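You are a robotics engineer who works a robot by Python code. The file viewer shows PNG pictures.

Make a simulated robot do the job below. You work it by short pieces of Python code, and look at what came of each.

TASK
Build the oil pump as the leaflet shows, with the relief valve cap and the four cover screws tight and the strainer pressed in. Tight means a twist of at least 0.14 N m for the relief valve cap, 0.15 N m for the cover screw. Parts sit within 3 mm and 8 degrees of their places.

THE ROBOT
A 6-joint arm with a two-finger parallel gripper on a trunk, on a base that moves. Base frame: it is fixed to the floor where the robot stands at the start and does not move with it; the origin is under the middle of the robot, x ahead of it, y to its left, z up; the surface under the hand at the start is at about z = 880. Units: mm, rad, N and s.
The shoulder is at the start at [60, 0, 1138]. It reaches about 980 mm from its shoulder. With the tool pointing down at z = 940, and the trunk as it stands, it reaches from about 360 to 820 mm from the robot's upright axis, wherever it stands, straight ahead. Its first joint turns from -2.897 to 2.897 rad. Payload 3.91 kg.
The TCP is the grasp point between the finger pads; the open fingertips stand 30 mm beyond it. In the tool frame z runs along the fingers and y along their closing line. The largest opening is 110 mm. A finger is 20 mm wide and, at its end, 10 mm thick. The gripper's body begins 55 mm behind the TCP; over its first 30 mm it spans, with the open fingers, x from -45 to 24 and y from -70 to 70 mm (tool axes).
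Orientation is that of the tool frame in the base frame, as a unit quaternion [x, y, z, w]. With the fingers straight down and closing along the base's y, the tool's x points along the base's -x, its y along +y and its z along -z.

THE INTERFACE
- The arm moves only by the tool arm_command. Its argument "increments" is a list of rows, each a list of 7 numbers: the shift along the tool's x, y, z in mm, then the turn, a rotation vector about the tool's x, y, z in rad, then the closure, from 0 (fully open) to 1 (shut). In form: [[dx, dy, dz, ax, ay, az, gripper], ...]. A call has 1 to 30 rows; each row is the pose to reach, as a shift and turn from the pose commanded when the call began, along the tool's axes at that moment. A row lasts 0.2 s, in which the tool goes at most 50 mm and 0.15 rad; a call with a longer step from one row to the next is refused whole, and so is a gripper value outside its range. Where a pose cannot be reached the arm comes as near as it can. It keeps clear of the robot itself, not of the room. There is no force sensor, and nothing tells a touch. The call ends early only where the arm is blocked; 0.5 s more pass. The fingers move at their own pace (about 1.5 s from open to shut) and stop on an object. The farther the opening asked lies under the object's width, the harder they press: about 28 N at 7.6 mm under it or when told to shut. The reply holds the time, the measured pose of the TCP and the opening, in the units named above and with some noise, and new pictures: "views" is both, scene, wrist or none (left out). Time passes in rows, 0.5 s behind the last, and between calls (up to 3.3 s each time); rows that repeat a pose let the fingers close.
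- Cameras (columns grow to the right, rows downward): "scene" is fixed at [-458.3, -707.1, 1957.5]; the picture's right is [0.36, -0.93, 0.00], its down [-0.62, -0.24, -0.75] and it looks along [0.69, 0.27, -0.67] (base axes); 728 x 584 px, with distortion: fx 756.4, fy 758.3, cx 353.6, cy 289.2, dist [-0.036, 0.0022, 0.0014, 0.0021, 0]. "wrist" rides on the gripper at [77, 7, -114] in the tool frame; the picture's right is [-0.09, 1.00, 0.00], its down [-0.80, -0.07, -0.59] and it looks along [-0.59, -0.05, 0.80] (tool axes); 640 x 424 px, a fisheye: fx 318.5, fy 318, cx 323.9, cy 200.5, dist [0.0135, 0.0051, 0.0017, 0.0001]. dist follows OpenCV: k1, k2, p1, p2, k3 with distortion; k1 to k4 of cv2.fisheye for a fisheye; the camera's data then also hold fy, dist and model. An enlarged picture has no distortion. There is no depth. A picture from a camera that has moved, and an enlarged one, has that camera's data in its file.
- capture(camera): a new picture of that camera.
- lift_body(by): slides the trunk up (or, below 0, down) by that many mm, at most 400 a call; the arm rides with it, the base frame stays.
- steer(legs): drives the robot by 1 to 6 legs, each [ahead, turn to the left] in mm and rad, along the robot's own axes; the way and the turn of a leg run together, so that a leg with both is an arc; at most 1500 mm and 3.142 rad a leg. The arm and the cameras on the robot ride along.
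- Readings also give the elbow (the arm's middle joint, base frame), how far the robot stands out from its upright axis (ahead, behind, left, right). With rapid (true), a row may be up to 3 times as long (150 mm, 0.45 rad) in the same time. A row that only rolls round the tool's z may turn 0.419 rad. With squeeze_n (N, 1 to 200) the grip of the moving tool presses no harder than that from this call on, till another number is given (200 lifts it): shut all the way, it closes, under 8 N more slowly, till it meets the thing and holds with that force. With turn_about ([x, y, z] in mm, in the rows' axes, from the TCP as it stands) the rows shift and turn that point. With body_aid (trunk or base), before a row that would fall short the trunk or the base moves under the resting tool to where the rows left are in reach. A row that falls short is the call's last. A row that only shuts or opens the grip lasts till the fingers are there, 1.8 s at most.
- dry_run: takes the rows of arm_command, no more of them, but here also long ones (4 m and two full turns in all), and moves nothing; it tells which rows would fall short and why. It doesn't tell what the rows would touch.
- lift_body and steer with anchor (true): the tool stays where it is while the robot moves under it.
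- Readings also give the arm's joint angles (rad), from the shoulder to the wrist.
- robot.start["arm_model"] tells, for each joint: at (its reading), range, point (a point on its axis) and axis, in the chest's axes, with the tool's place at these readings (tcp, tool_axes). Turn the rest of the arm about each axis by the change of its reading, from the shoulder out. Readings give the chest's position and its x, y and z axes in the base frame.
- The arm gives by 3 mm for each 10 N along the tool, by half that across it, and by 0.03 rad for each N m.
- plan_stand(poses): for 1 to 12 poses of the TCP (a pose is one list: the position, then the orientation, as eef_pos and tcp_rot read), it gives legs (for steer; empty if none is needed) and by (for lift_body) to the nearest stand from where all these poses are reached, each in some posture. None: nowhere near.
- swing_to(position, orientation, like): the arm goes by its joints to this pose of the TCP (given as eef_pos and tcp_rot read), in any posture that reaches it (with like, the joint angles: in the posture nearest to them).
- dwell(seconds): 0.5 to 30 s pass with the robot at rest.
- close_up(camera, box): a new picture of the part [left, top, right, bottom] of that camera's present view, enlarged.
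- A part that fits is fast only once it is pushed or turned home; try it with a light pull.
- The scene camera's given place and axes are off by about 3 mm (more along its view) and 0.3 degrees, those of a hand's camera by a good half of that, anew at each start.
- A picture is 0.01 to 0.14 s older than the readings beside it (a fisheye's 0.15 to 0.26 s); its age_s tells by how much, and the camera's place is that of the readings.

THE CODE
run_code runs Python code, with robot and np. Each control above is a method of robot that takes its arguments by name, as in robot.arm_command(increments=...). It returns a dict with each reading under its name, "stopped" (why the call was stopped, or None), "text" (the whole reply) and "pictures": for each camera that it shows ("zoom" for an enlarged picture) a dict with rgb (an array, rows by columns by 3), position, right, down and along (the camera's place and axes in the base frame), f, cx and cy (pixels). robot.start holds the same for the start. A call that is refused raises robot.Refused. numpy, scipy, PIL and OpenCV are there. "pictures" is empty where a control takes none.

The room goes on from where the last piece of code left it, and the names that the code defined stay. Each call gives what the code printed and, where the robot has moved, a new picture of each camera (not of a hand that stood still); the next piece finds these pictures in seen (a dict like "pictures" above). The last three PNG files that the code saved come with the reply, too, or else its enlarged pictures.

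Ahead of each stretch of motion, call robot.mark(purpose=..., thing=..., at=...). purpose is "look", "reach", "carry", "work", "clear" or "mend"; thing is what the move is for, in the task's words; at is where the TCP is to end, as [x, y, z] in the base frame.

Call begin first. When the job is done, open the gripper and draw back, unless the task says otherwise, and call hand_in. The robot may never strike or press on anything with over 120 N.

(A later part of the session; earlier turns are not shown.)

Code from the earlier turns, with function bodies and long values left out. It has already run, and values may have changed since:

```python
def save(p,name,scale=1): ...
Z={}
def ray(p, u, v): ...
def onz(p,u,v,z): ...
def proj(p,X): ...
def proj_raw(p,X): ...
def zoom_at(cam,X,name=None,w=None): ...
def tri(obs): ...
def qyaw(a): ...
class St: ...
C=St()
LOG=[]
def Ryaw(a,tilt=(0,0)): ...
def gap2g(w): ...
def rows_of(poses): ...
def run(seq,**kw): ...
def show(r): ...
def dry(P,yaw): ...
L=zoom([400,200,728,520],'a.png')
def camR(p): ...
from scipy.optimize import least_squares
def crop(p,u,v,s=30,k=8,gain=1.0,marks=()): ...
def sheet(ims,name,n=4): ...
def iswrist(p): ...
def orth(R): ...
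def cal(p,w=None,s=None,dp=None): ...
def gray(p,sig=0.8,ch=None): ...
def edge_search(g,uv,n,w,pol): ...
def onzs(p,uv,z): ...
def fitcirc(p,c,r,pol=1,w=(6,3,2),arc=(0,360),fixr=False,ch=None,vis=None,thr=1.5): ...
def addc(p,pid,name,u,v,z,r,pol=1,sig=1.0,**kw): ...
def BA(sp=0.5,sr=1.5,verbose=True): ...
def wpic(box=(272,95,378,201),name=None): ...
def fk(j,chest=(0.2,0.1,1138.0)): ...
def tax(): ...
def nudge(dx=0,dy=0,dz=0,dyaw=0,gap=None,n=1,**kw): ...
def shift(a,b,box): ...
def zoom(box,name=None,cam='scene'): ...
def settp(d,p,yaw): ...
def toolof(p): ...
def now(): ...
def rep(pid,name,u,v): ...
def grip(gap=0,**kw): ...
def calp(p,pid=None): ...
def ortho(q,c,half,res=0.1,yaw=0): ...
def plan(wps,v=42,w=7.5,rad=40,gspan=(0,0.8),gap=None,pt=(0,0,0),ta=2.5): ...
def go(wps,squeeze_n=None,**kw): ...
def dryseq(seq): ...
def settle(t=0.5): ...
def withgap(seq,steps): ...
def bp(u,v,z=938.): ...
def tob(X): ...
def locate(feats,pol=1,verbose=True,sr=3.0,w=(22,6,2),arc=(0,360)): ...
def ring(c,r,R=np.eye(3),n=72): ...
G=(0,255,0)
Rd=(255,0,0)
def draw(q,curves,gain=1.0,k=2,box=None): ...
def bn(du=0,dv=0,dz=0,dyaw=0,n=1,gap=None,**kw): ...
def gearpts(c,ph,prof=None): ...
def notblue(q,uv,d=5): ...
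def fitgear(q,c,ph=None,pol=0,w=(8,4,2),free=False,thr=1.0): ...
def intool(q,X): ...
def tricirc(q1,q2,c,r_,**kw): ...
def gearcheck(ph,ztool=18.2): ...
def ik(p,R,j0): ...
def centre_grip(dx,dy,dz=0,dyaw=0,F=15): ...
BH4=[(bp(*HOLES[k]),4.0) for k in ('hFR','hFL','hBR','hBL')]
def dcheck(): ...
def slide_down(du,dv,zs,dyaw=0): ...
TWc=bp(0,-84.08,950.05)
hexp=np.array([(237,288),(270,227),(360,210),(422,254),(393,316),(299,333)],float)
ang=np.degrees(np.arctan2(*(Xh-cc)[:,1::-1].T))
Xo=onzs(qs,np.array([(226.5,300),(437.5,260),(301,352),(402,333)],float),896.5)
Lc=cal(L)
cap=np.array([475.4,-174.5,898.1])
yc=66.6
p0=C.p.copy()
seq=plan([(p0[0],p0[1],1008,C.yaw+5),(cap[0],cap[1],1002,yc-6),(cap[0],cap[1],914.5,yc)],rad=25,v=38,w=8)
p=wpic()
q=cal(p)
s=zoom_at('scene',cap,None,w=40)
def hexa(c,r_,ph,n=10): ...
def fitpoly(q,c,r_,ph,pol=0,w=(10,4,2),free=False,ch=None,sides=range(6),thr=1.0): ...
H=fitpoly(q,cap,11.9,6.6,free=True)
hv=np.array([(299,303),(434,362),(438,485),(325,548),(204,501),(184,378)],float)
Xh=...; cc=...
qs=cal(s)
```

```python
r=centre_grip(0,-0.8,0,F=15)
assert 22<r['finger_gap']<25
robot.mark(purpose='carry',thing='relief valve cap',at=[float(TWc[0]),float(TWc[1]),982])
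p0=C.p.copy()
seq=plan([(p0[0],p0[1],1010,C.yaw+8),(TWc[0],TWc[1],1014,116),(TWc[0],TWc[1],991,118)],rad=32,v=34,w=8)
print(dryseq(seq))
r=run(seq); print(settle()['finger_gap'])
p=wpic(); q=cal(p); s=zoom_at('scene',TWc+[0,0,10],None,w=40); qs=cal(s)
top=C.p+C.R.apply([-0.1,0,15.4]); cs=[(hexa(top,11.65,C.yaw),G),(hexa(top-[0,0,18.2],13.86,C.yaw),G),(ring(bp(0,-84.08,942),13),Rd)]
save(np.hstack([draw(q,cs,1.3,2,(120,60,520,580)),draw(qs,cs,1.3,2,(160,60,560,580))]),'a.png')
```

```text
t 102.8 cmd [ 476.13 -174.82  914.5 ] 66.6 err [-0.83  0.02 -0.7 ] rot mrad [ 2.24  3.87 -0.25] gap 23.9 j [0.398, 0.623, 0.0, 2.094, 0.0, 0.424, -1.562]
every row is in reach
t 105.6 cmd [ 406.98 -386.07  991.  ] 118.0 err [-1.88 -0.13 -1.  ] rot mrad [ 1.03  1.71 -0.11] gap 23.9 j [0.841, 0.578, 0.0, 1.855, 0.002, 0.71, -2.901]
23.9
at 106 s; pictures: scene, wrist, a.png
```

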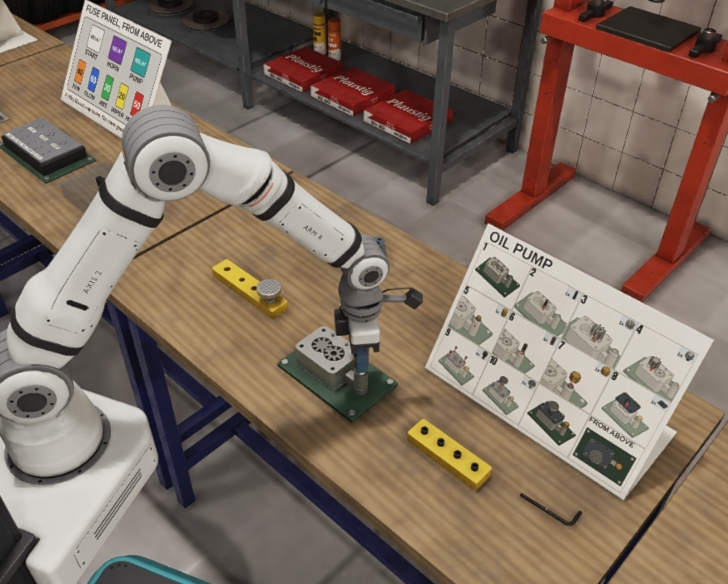

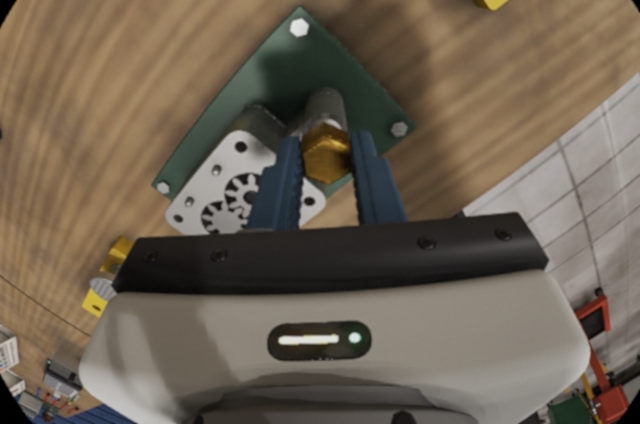

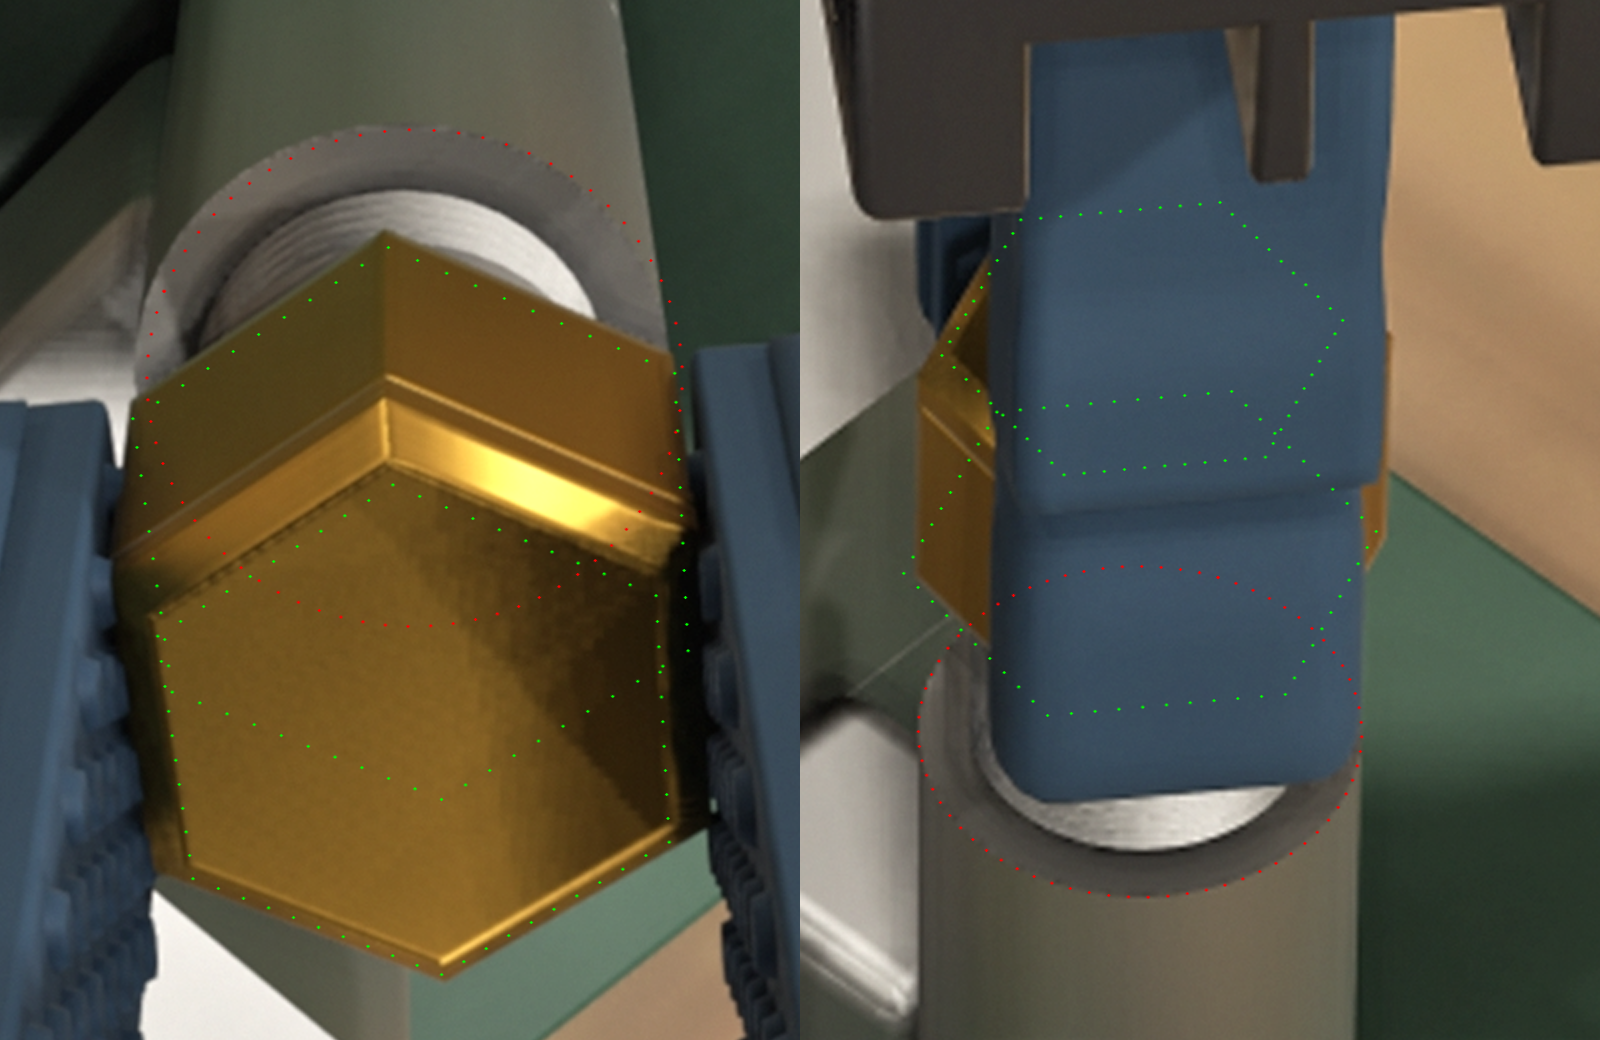

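```python
t,R=locate([(bp(29,-41),4.0),(bp(-29,-41),4.0),(bp(29,41),4.0)])
q=cal(p,dp=C.dp)
hv=np.array([(388,460),(664,570),(672,826),(442,963),(189,868),(155,617)],float)/2+[120,60]
for dz in (15.4,16.0):
    Xh=onzs(q,hv,t[2]-dz); cc=Xh.mean(0); print(intool(q,cc),np.linalg.norm(Xh-cc,axis=1).mean(),tob(cc),proj(qs,cc-[0,0,10]), (1152.5-800)/2+160)
print(fitcirc(q,bp(0,-84.08,942),13,pol=0,arc=(230,370),fixr=True,w=(5,2)),TWc)
```

```text
[0.54 0.1  0.  ] 4.01 0.001 90 
   [ 0.66 -0.03  0.  ] 4.01 0.005 90 
   [ 0.48 -0.03  0.  ] 4.0 0.002 90 
dp [-0.52  0.02  0.24  0.67  1.16 -0.94] res 0.13 tip in body [ -0.53 -84.26 961.24]
[ 0.68  0.1  15.4 ] 11.883875365248192 [ -0.04 -84.78 975.84] [335.1  289.36] 336.25
[ 0.34  0.08 16.  ] 11.938072401169096 [ -0.29 -84.54 975.24] [332.07 292.99] 336.25
(array([ 407.06, -385.97,  942.  ]), 13, 0.017709255852121686, 62) [ 406.98 -386.07  950.05]
at 106 s; pictures: 365_zoom.png, 366_zoom.png, 367_zoom.png
```

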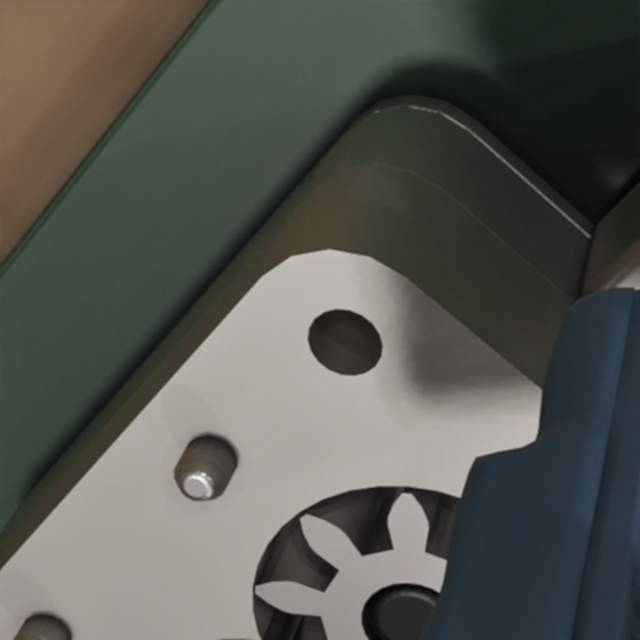

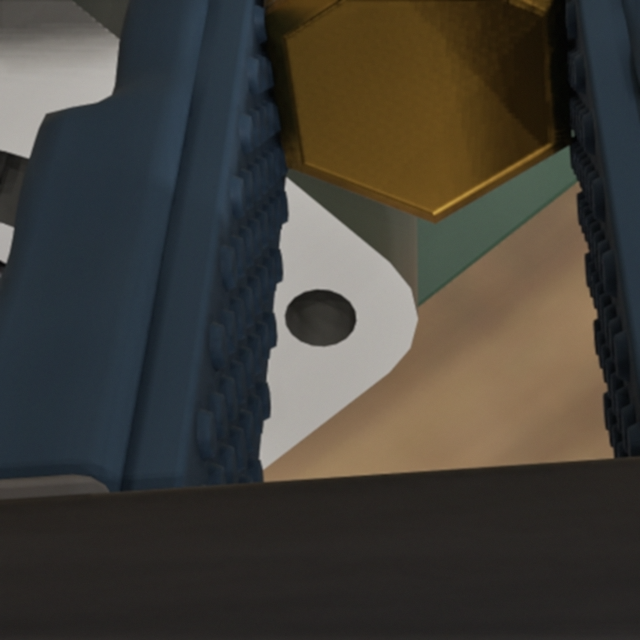

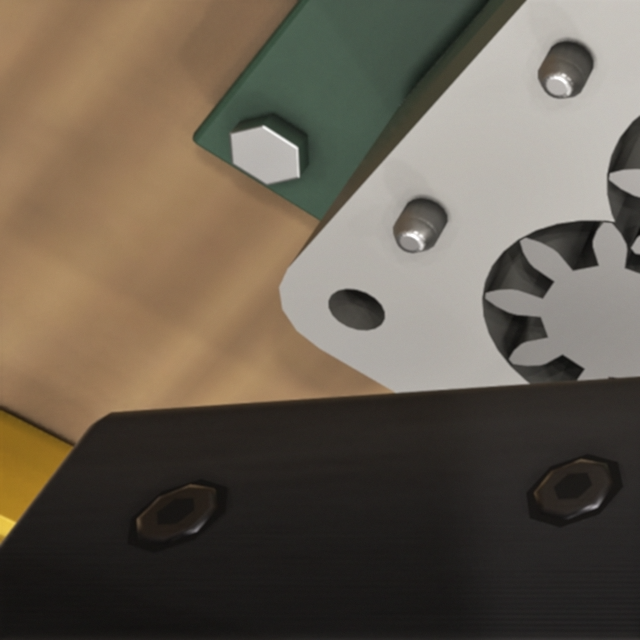

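```python
FC=[(bp(29,-41),4.0),(bp(-29,-41),4.0),(bp(29,41),4.0)]
ref=p
def capcheck(feats=FC):
    t,R=locate(feats,verbose=False); p=wpic()
    print('cap shift in hand px',shift(ref,p,(215,250,430,330)),shift(ref,p,(250,440,420,545)),'cap bottom',tob(t+R@np.array([0.7,0.1,33.5])))
    return p
r=slide_down(0,0.3,(1,3,5,7.5,9.5,10.7)); settle(); p=capcheck(); s=zoom_at('scene',TWc,None,w=40)
save(np.hstack([p['rgb'][:581],s['rgb']]),'a.png')
```

```text
t 107.5 cmd [ 407.1  -385.79  980.3 ] 118.0 err [-0.7   0.79  0.6 ] rot mrad [ 3.77  2.4  -1.82] gap 23.8 j [0.84, 0.597, 0.0, 1.859, 0.002, 0.688, -2.897]
dp [-0.25  0.25  0.4   0.91  2.3  -1.12] res 0.22 tip in body [ -0.4  -83.65 950.7 ]
cap shift in hand px (np.int64(0), np.int64(1), np.float32(0.99718165)) (np.int64(0), np.int64(0), np.float32(0.9862649)) cap bottom [  0.07 -84.17 947.19]
at 108 s; pictures: scene, wrist, a.png
```

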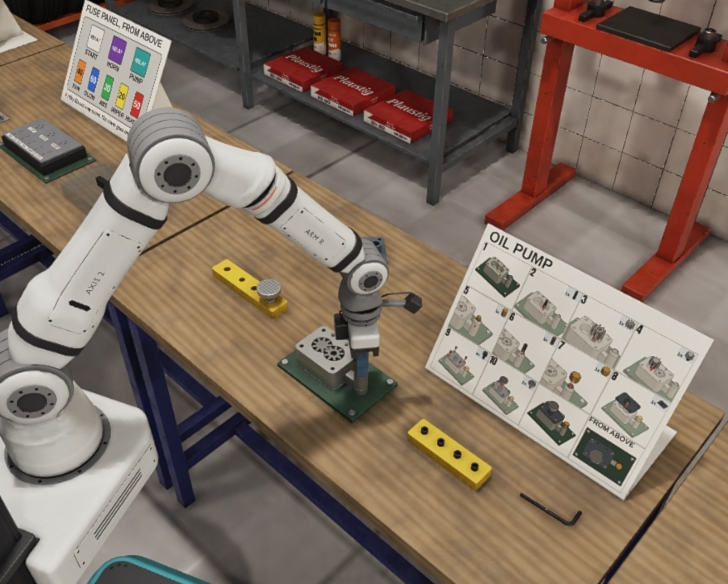

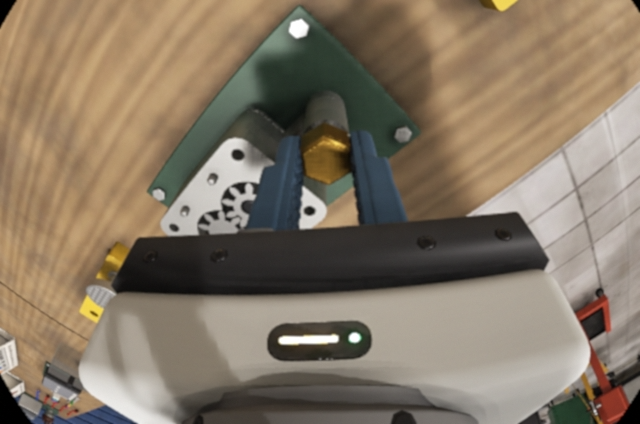

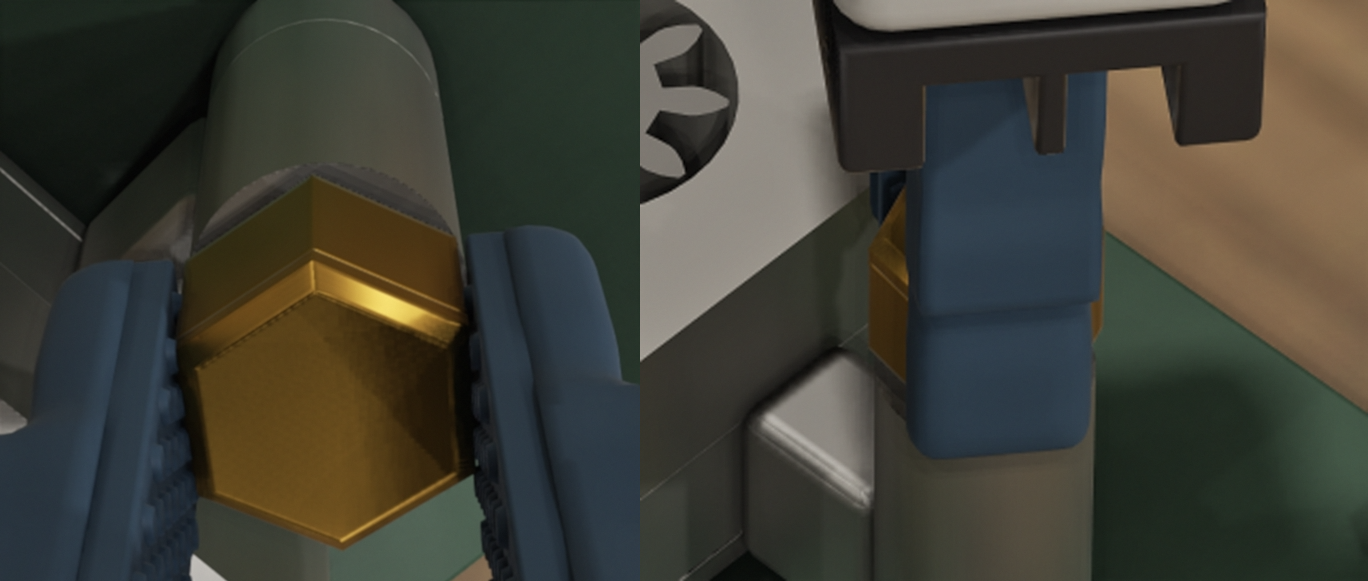

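```python
robot.mark(purpose='work',thing='relief valve cap',at=[float(TWc[0]),float(TWc[1]),976])
r=slide_down(0,0,(1,2.2,3.4,4.2)); settle(); p=capcheck(); s=zoom_at('scene',TWc,None,w=40)
save(np.hstack([p['rgb'][:581],s['rgb']]),'a.png')
```

```text
t 109.0 cmd [ 407.1  -385.79  976.1 ] 118.0 err [-0.7   0.79  4.8 ] rot mrad [-0.   -0.   -1.82] gap 23.8 j [0.838, 0.597, 0.0, 1.859, 0.0, 0.686, -2.896]
dp [-0.25  0.29  4.49 -0.74  2.1  -1.42] res 0.19 tip in body [ -0.39 -83.65 950.59]
cap shift in hand px (np.int64(1), np.int64(1), np.float32(0.9970768)) (np.int64(0), np.int64(0), np.float32(0.987386)) cap bottom [  0.08 -84.18 947.09]
at 110 s; pictures: scene, wrist, a.png
```

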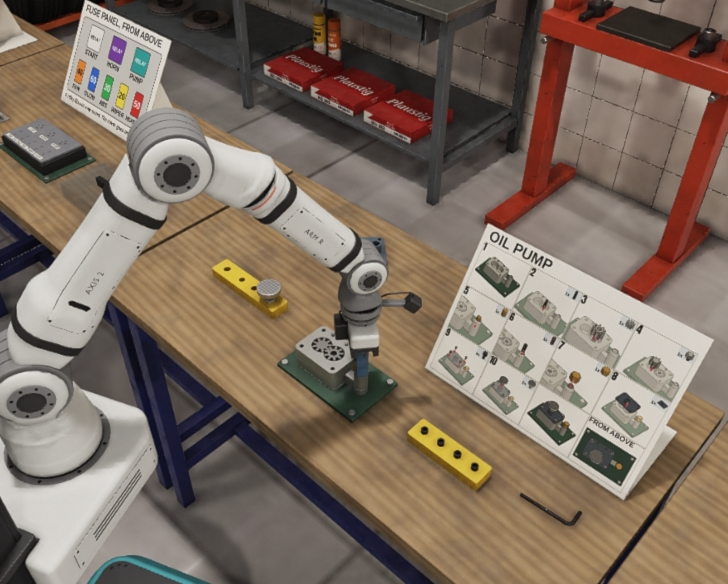

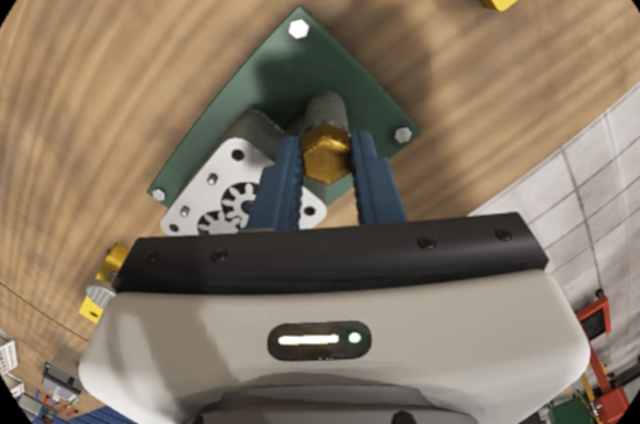

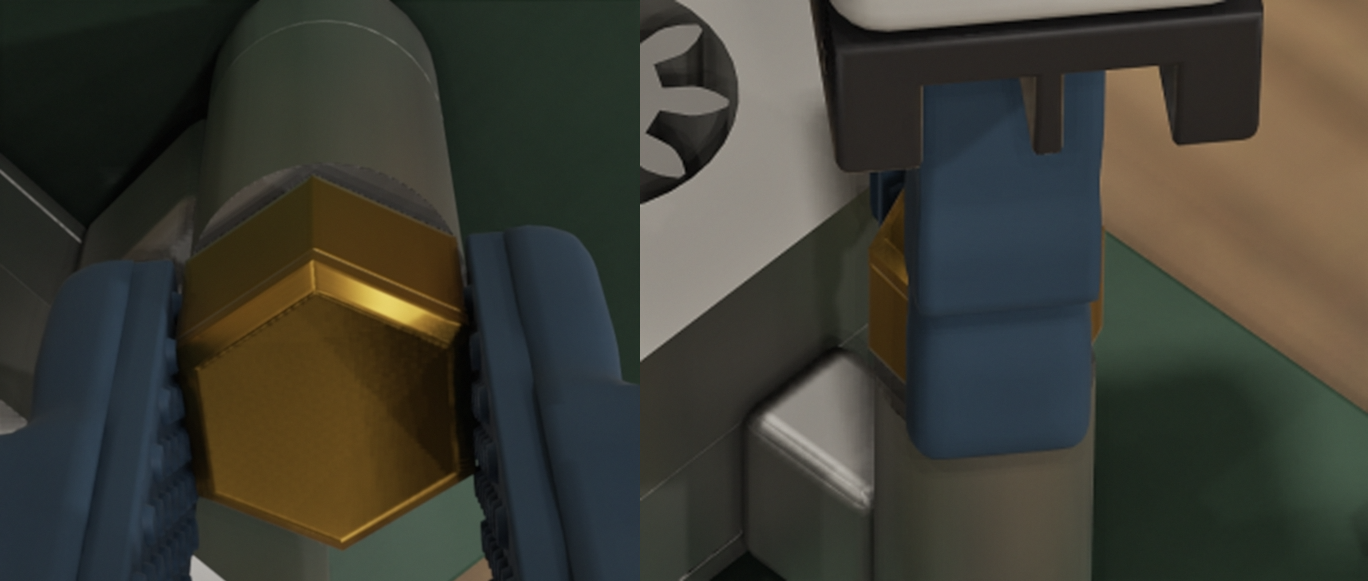

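```python
def twist(deg,step=18,pt=(0,0,0),dz=0,gap=None,**kw):
    """deg>0: clockwise from above, about the tool point pt"""
    n=int(np.ceil(abs(deg)/step))+1 if abs(deg)>step else 1
    if n>2:
        wgt=np.ones(n); wgt[0]=wgt[-1]=0.5; f=np.cumsum(wgt)/wgt.sum()
    else: f=np.arange(1,n+1)/n
    g=C.g if gap is None else gap2g(gap); pt=np.array(pt,float)
    rows=[[0,0,float(-dz*x),0,0,float(np.radians(deg*x)),g] for x in f]
    if np.abs(pt).max()>0: kw['turn_about']=[float(x) for x in pt]
    r=robot.arm_command(increments=rows,**kw)
    c=C.p+C.R.apply(pt+np.array([0,0,-dz])); C.yaw-=deg; C.R=Ryaw(C.yaw,C.tilt); C.p=c-C.R.apply(pt); C.g=g; C.r=r
    LOG.append((C.p.copy(),C.yaw,C.g,C.tilt.copy(),{k:v for k,v in r.items() if k!='pictures'}))
    if r['stopped']: print('STOPPED',r['stopped'],r['text'])
    show(r); return r
CP=(0.7,0.1,0)
r=twist(150,pt=CP); settle(); p=capcheck(BH4[:3]); s=zoom_at('scene',TWc,None,w=40)
save(np.hstack([p['rgb'][:581],s['rgb']]),'a.png')
```

```text
t 111.9 cmd [ 407.88 -386.92  976.1 ] -32.0 err [0.42 1.12 3.9 ] rot mrad [-1.92  0.55  5.48] gap 23.8 j [0.838, 0.6, 0.0, 1.857, -0.005, 0.682, -0.278]
dp [-0.31  0.58  3.44 -1.38 -0.66  3.19] res 0.24 tip in body [  0.67 -84.12 949.54]
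cap shift in hand px (np.int64(-40), np.int64(-15), np.float32(0.740684)) (np.int64(57), np.int64(-18), np.float32(0.7419591)) cap bottom [  0.   -83.92 946.04]
at 112 s; pictures: scene, wrist, a.png
```

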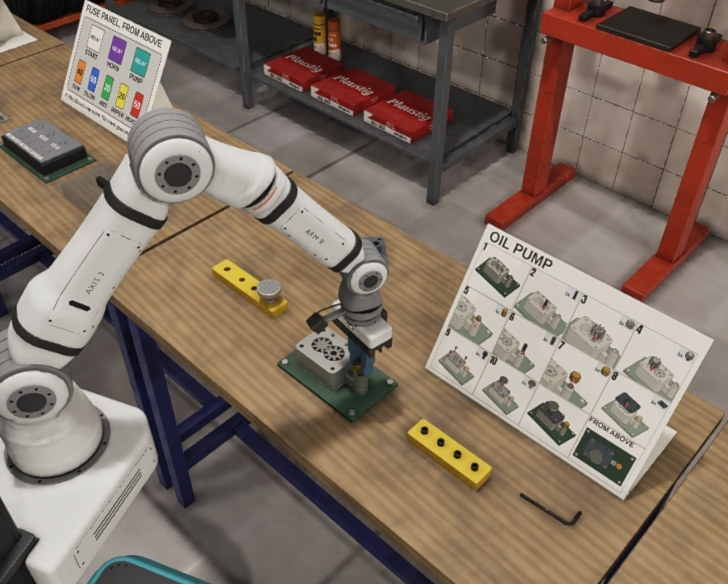

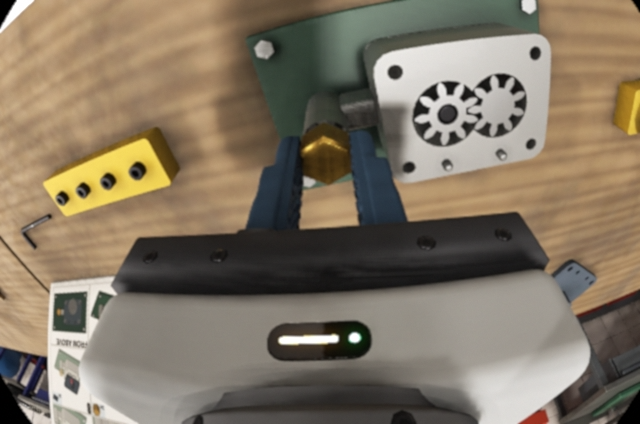

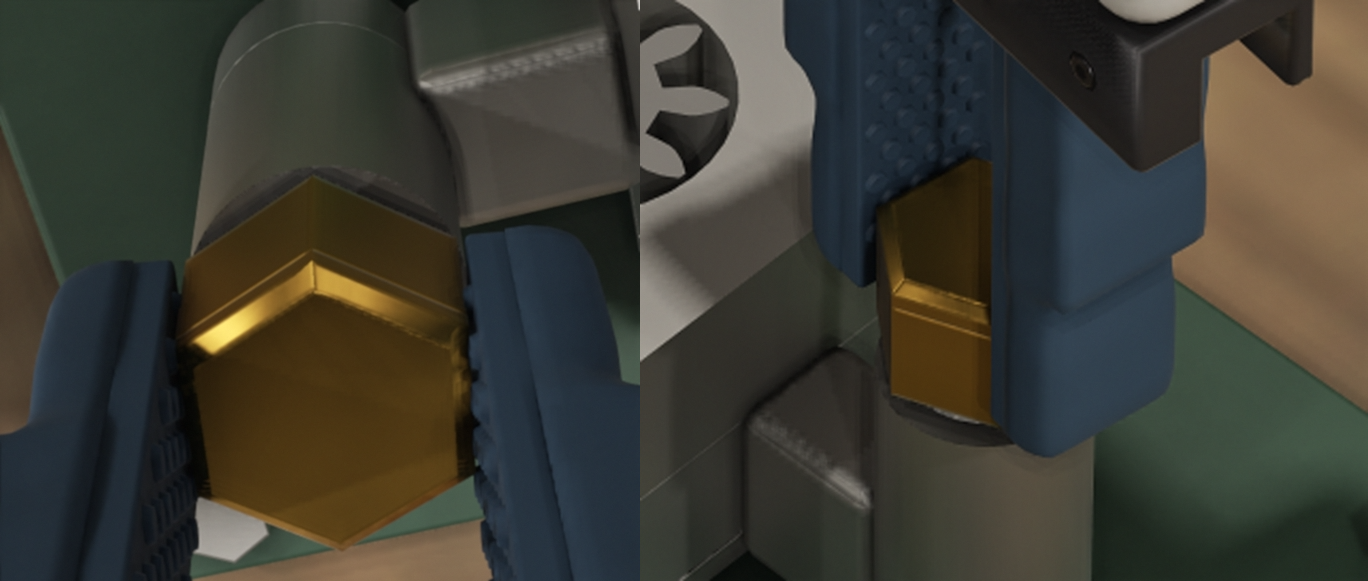

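```python
r=twist(182,pt=CP,step=20)
z1=r['eef_pos'][2]
r=grip(36)
# rewind about the cap's axis; the TCP comes onto that axis
axis=C.p+C.R.apply(CP)
r=run([(axis+[0,0,0.6],C.yaw,C.g,C.tilt)])
r=twist(-300,step=23); settle()
t,R=locate(FC[:2]+[(bp(29,41),4.0)],verbose=False)
p=wpic(); s=zoom_at('scene',TWc,None,w=40); q=cal(p,dp=C.dp); qs=cal(s)
zb=942+5.1-2.5*332/360; cs=[(hexa(bp(0,-84.08,zb+18.2),11.8,C.yaw),G),(hexa(bp(0,-84.08,zb),13.86,C.yaw),G)]
save(np.hstack([draw(q,cs,1.3,1)[:581],draw(qs,cs,1.3,1)]),'a.png')
```

```text
t 115.0 cmd [ 406.82 -385.99  976.1 ] -214.0 err [-1.32  0.79  3.2 ] rot mrad [ 1.91 -0.58 -1.38] gap 23.8 j [0.84, 0.599, 0.0, 1.861, 0.0, 0.681, 2.896]
t 115.8 cmd [ 406.82 -385.99  976.1 ] -214.0 err [-0.62  0.09  0.  ] rot mrad [ 1.91 -0.58 -1.38] gap 35.7 j [0.84, 0.602, 0.0, 1.862, 0.0, 0.677, 2.896]
t 116.5 cmd [ 407.34 -386.46  976.7 ] -214.0 err [ 1.26  0.06 -0.2 ] rot mrad [ 1.91 -0.58 -1.38] gap 35.7 j [0.838, 0.604, 0.0, 1.859, 0.0, 0.677, 2.896]
t 120.0 cmd [ 407.34 -386.46  976.7 ] 86.0 err [-0.44  0.16  0.  ] rot mrad [1.46 1.36 1.95] gap 35.7 j [0.84, 0.604, 0.0, 1.859, 0.0, 0.681, -2.342]
   [109.89  -2.67   0.  ] 112.04 nan 0 BAD
   [1.73 0.2  0.  ] 7.56 0.11 13 BAD
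dp [-0.42  0.7   0.57  0.23  0.09  0.06] res 0.01 tip in body [ -0.18 -83.81 947.27]
at 121 s; pictures: scene, wrist, a.png
```

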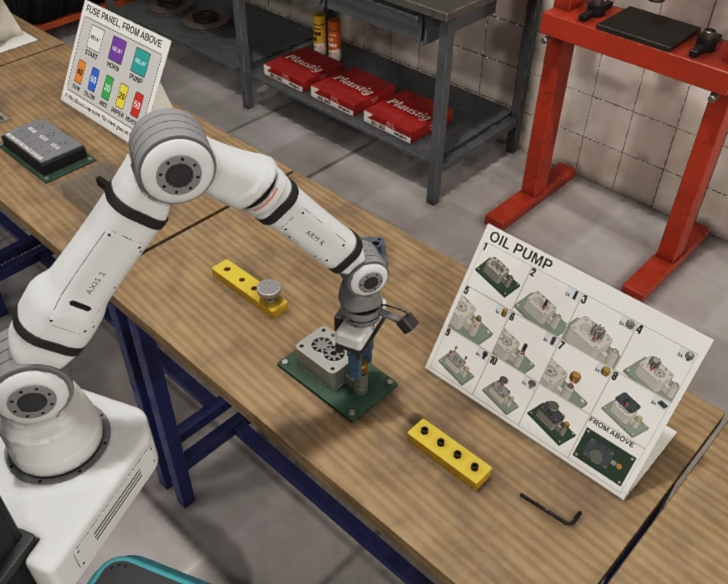

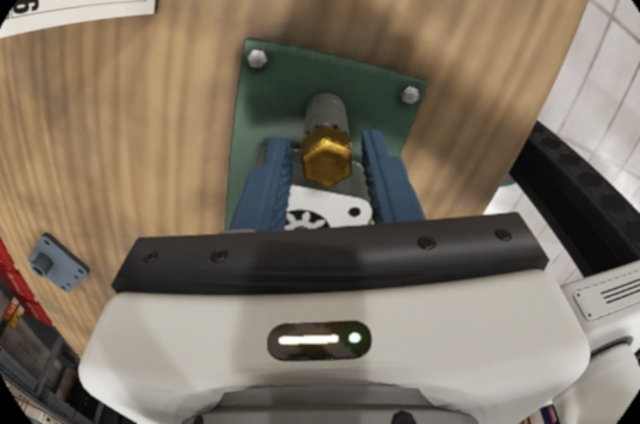

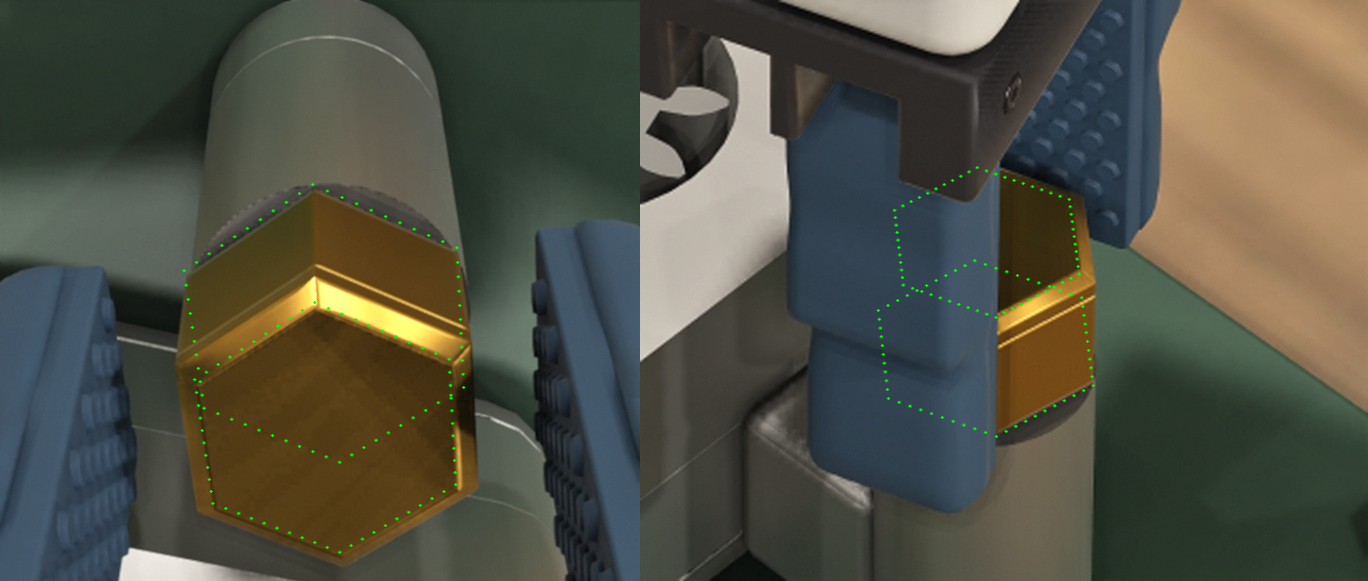

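```python
r=run([(C.p,C.yaw,1.0,C.tilt),(C.p-[0,0,1.5],C.yaw,1.0,C.tilt)],squeeze_n=13)
r=twist(300,step=20); settle()
t,R=locate(FC,verbose=False)
p=wpic(); s=zoom_at('scene',TWc,None,w=40); q=cal(p,dp=C.dp); qs=cal(s)
zb=942+5.1-2.5*632/360; cs=[(hexa(bp(0,-84.08,zb+18.2),11.8,C.yaw),G),(hexa(bp(0,-84.08,zb),13.86,C.yaw),G)]
save(np.hstack([draw(q,cs,1.3,1)[:581],draw(qs,cs,1.3,1)]),'a.png')
```

```text
t 121.9 cmd [ 407.34 -386.46  975.2 ] 86.0 err [-0.14 -1.04  1.  ] rot mrad [1.46 1.36 1.95] gap 23.6 j [0.84, 0.604, 0.0, 1.859, -0.002, 0.681, -2.34]
t 125.5 cmd [ 407.34 -386.46  975.2 ] -214.0 err [ 0.86  0.76 -0.5 ] rot mrad [ 4.41  0.74 -3.29] gap 23.6 j [0.84, 0.606, 0.0, 1.859, 0.002, 0.681, 2.897]
   [2.78 4.92 0.  ] 11.99 0.033 4 BAD
dp [-0.14  0.28  0.97  0.08 -0.12 -1.82] res 0.07 tip in body [  0.24 -84.09 946.17]
at 126 s; pictures: scene, wrist, a.png
```

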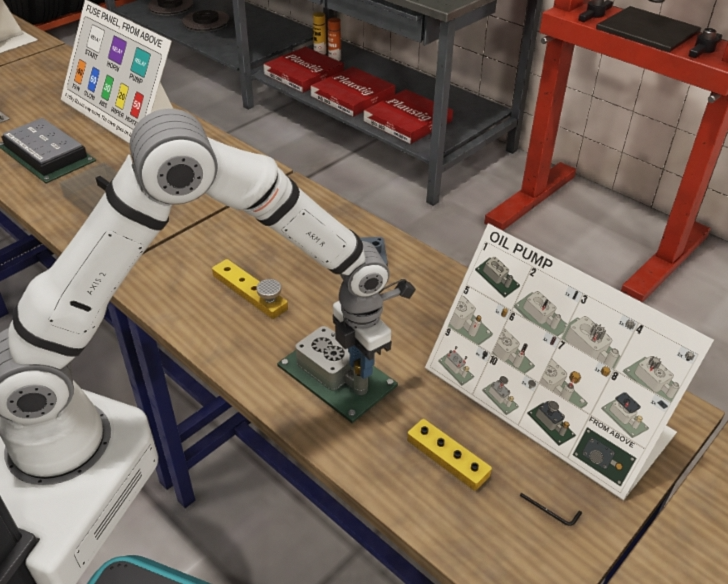

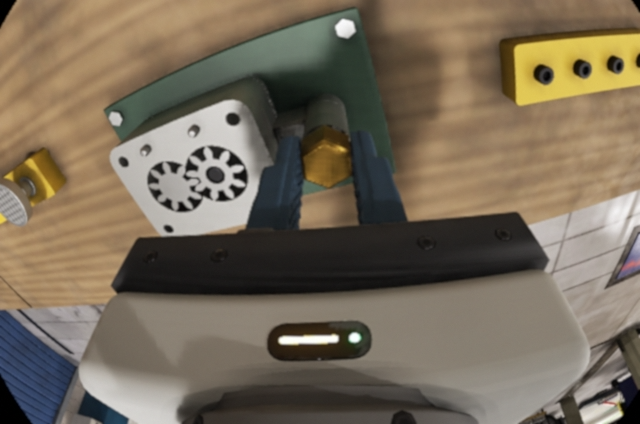

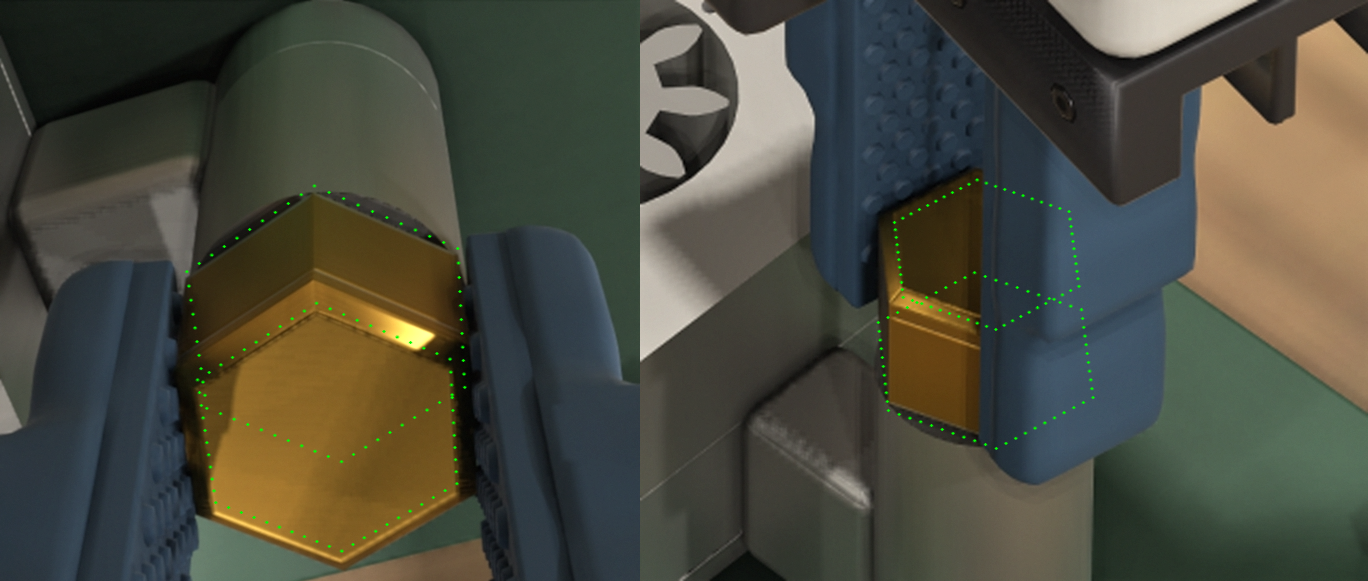

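```python
r=grip(36); r=twist(-300,step=23)
r=run([(C.p,C.yaw,1.0,C.tilt),(C.p-[0,0,1.2],C.yaw,1.0,C.tilt)],squeeze_n=13)
g0=r['finger_gap']; tot=632
for seg in (105,100,95):
    r=twist(seg,step=18); tot+=seg; print(tot,r['finger_gap'])
    if r['finger_gap']>g0+0.4: break
settle(); t,R=locate(BH4,verbose=False)
p=wpic(); s=zoom_at('scene',TWc,None,w=40); q=cal(p,dp=C.dp); qs=cal(s)
zb=942; cs=[(hexa(bp(0,-84.08,zb+18.2),11.8,C.yaw),G),(hexa(bp(0,-84.08,zb),13.86,C.yaw),G)]
save(np.hstack([draw(q,cs,1.3,1)[:581],draw(qs,cs,1.3,1)]),'a.png')
```

```text
t 126.8 cmd [ 407.34 -386.46  975.2 ] -214.0 err [ 1.06  0.76 -0.6 ] rot mrad [ 4.41  0.74 -3.29] gap 35.7 j [0.84, 0.607, 0.0, 1.857, 0.002, 0.681, 2.896]
t 130.3 cmd [ 407.34 -386.46  975.2 ] 86.0 err [ 0.36  1.26 -2.  ] rot mrad [0.1  2.83 4.77] gap 35.7 j [0.836, 0.607, 0.0, 1.859, -0.005, 0.679, -2.339]
t 131.7 cmd [ 407.34 -386.46  974.  ] 86.0 err [-0.04  0.76 -1.2 ] rot mrad [ 1.56  4.19 -2.34] gap 23.7 j [0.838, 0.609, 0.0, 1.859, -0.003, 0.677, -2.334]
t 133.5 cmd [ 407.34 -386.46  974.  ] -19.0 err [-0.54 -0.34  0.8 ] rot mrad [-1.97  0.33 -3.95] gap 23.7 j [0.84, 0.607, 0.0, 1.861, 0.0, 0.674, -0.503]
737 23.7
t 135.3 cmd [ 407.34 -386.46  974.  ] -119.0 err [-0.84 -0.44  0.4 ] rot mrad [-3.76  2.43 -3.03] gap 23.7 j [0.84, 0.607, 0.0, 1.864, -0.002, 0.668, 1.243]
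837 23.7
t 137.1 cmd [ 407.34 -386.46  974.  ] -214.0 err [-1.64 -0.24 -0.8 ] rot mrad [-1.91  0.58 -5.2 ] gap 23.7 j [0.84, 0.609, 0.0, 1.861, -0.002, 0.672, 2.901]
932 23.7
   [-0.41 -0.67  0.  ] 4.78 0.0 1 BAD
dp [-0.22  0.49 -0.65  0.06  1.14 -2.79] res 0.15 tip in body [  0.05 -83.95 943.35]
at 138 s; pictures: scene, wrist, a.png
```

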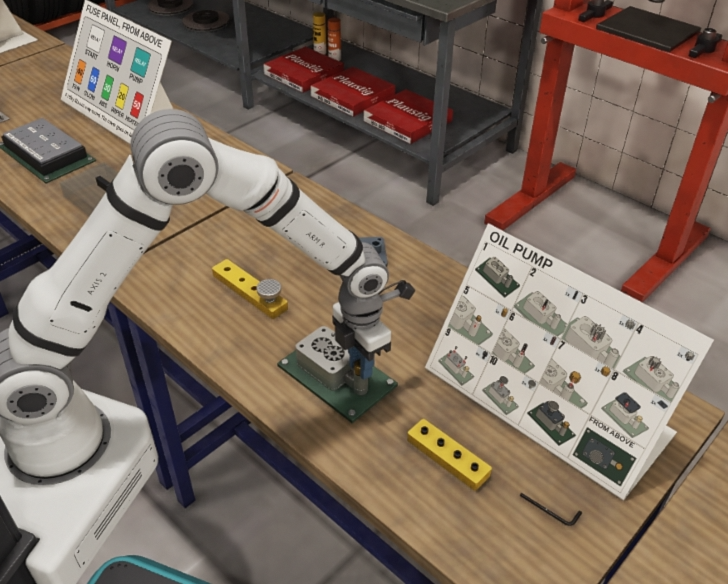

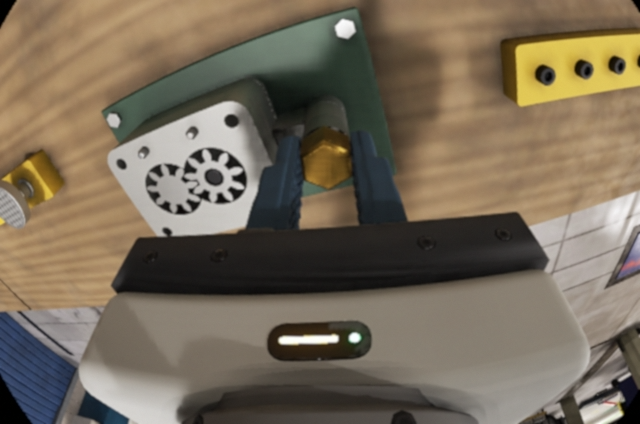

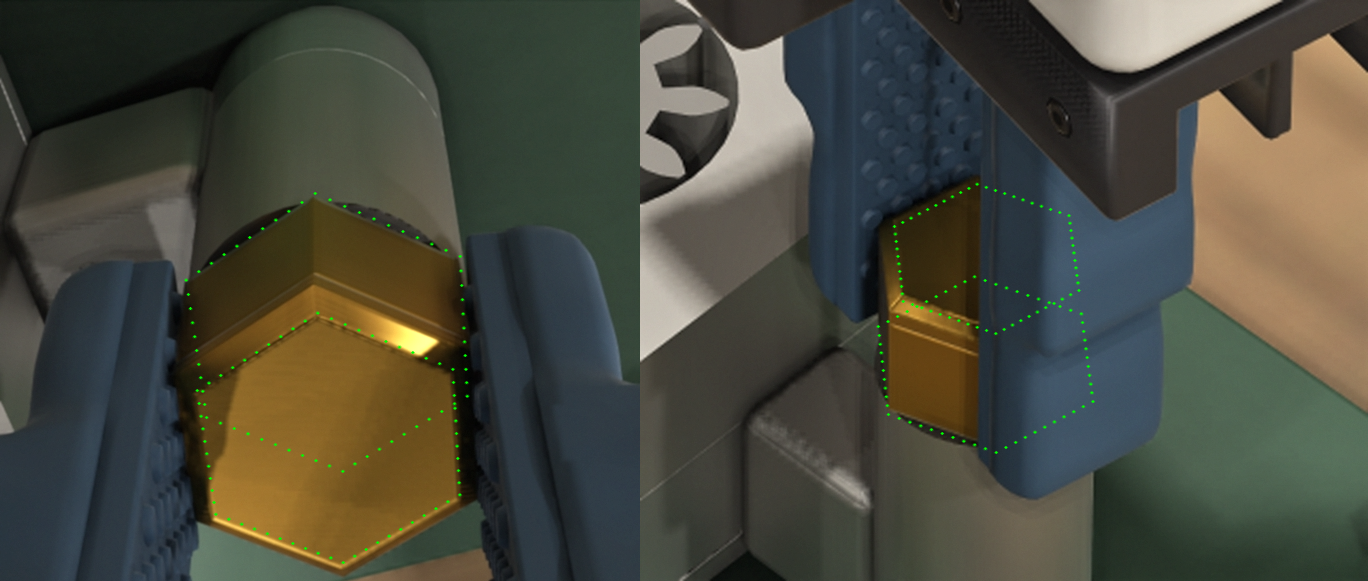

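```python
r=grip(36); r=run([(C.p+[0,0,2.2],C.yaw,C.g,C.tilt)]); r=twist(-240,step=23)
r=run([(C.p,C.yaw,1.0,C.tilt),(C.p-[0,0,0.8],C.yaw,1.0,C.tilt)],squeeze_n=13)
g0=r['finger_gap']
for seg in (110,45,30,30,25):
    r=twist(seg,step=16); tot+=seg; print(tot,r['finger_gap'])
    if r['finger_gap']>g0+0.4: break
settle(); t,R=locate(BH4,verbose=False)
p=wpic(); s=zoom_at('scene',TWc,None,w=40); q=cal(p,dp=C.dp); qs=cal(s)
zb=942; cs=[(hexa(bp(0,-84.08,zb+18.2),11.8,C.yaw),G),(hexa(bp(0,-84.08,zb),13.86,C.yaw),G)]
save(np.hstack([draw(q,cs,1.3,1)[:581],draw(qs,cs,1.3,1)]),'a.png')
```

```text
t 138.4 cmd [ 407.34 -386.46  974.  ] -214.0 err [-1.54 -0.24 -1.  ] rot mrad [ 1.91 -0.58 -1.38] gap 35.9 j [0.84, 0.611, 0.0, 1.861, -0.002, 0.672, 2.901]
t 139.0 cmd [ 407.34 -386.46  976.2 ] -214.0 err [-0.44  1.66 -0.3 ] rot mrad [ 1.91 -0.58  0.53] gap 35.9 j [0.838, 0.604, 0.0, 1.864, -0.002, 0.675, 2.901]
t 141.9 cmd [ 407.34 -386.46  976.2 ] 26.0 err [-0.44  1.96  0.  ] rot mrad [ 0.45 -1.95  6.11] gap 35.9 j [0.84, 0.602, 0.0, 1.866, 0.002, 0.674, -1.299]
t 143.3 cmd [ 407.34 -386.46  975.4 ] 26.0 err [0.66 0.06 0.8 ] rot mrad [-3.45 -2.85  2.21] gap 23.6 j [0.838, 0.602, 0.0, 1.862, 0.002, 0.674, -1.299]
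t 145.3 cmd [ 407.34 -386.46  975.4 ] -84.0 err [-0.34 -1.04  1.  ] rot mrad [-4.46  4.02 -2.82] gap 23.6 j [0.838, 0.604, 0.0, 1.862, -0.009, 0.674, 0.639]
1042 23.6
t 146.7 cmd [ 407.34 -386.46  975.4 ] -129.0 err [ 0.96 -0.24  0.7 ] rot mrad [-1.81 -0.86 10.33] gap 24.8 j [0.838, 0.604, 0.0, 1.864, -0.002, 0.672, 1.407]
1087 24.8
out [ 428.64 -259.51  938.  ]
out [ 482.12 -281.96  938.  ]
dp [0.1  0.98 0.35 0.71 1.17 6.58] res 0.27 tip in body [  0.15 -83.35 945.75]
at 147 s; pictures: scene, wrist, a.png
```

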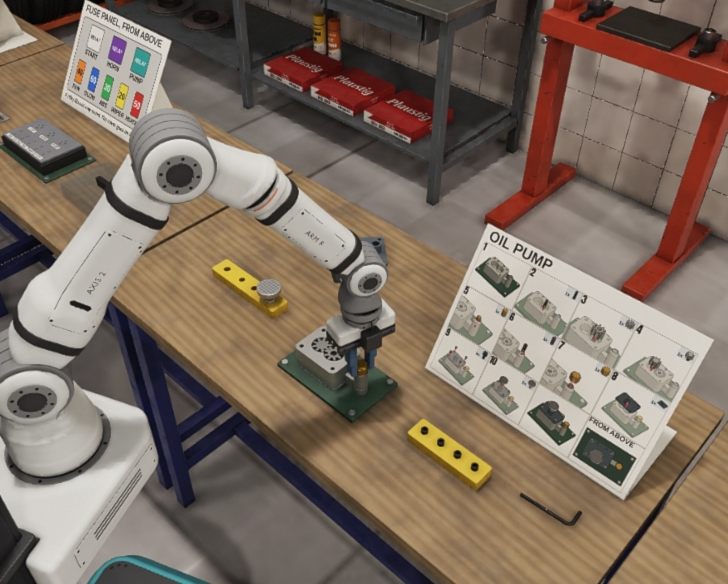

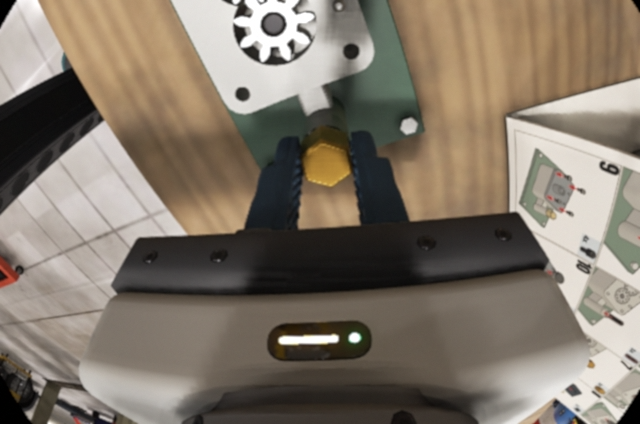

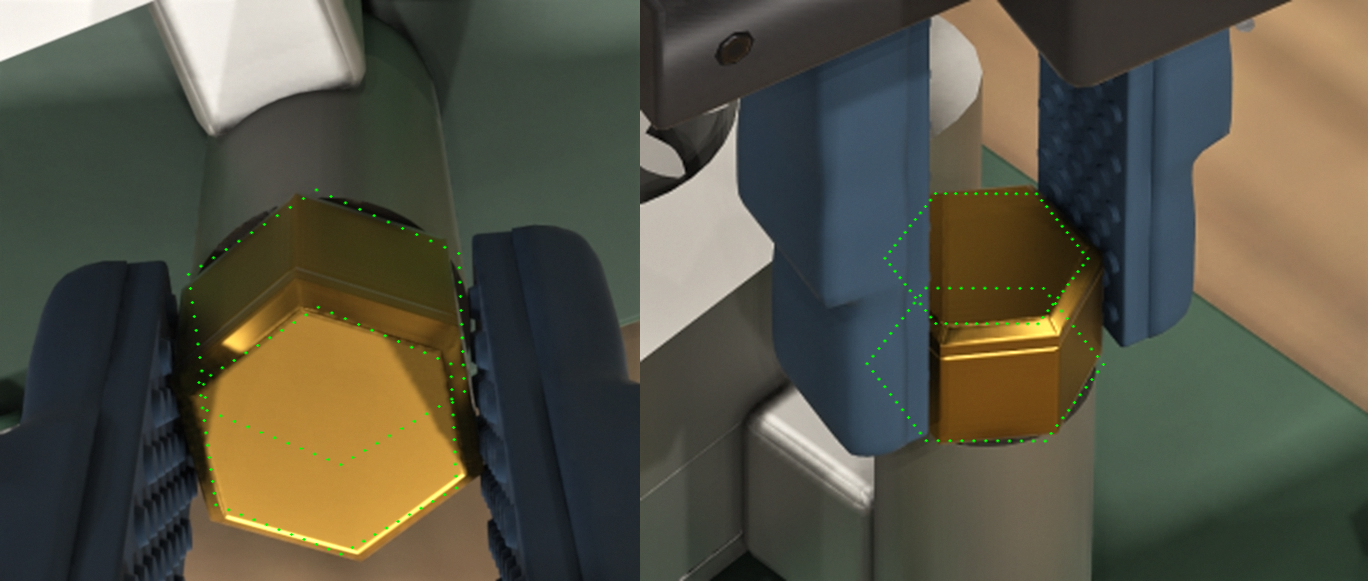

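```python
sA=zoom_at('scene',TWc,None,w=40)
r=twist(6); settle(); t,R=locate([(bp(29,-41),4.0),(bp(-29,-41),4.0)],verbose=False,sr=10); yl=C.dp[5]
sB=zoom_at('scene',TWc,None,w=40)
print('cap face shift px',shift(sA,sB,(320,335,440,445)))
robot.mark(purpose='clear',thing='relief valve cap',at=[float(C.p[0]),float(C.p[1]),1010])
r=grip(50); settle(); t,R=locate([(bp(29,-41),4.0),(bp(-29,-41),4.0)],verbose=False,sr=10); print('spring-back mrad',yl-C.dp[5])
sC=zoom_at('scene',TWc,None,w=40)
save(np.hstack([sA['rgb'],sB['rgb'],sC['rgb']])[100:500],'a.png')
Z['cover2']=zoom_at('scene',[795,-257,890],'b.png',w=60)
```

```text
t 148.0 cmd [ 407.34 -386.46  975.4 ] -135.0 err [1.26 0.06 0.6 ] rot mrad [-5.55 -2.3   7.57] gap 25.9 j [0.836, 0.602, 0.0, 1.866, -0.003, 0.667, 1.515]
dp [0.42 1.13 0.03 2.37 0.34 4.7 ] res 0.02 tip in body [  0.39 -83.03 945.43]
cap face shift px (np.int64(0), np.int64(0), np.float32(0.99942154))
t 149.3 cmd [ 407.34 -386.46  975.4 ] -135.0 err [ 0.46 -0.54  0.4 ] rot mrad [ 4.46 -0.32 -1.36] gap 49.8 j [0.84, 0.606, 0.0, 1.861, 0.002, 0.679, 1.517]
dp [-0.37  0.83  0.32  1.9   0.27 -3.01] res 0.02 tip in body [ -0.21 -83.63 945.72]
spring-back mrad 7.702852848639661
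at 150 s; pictures: scene, wrist, b.png
```

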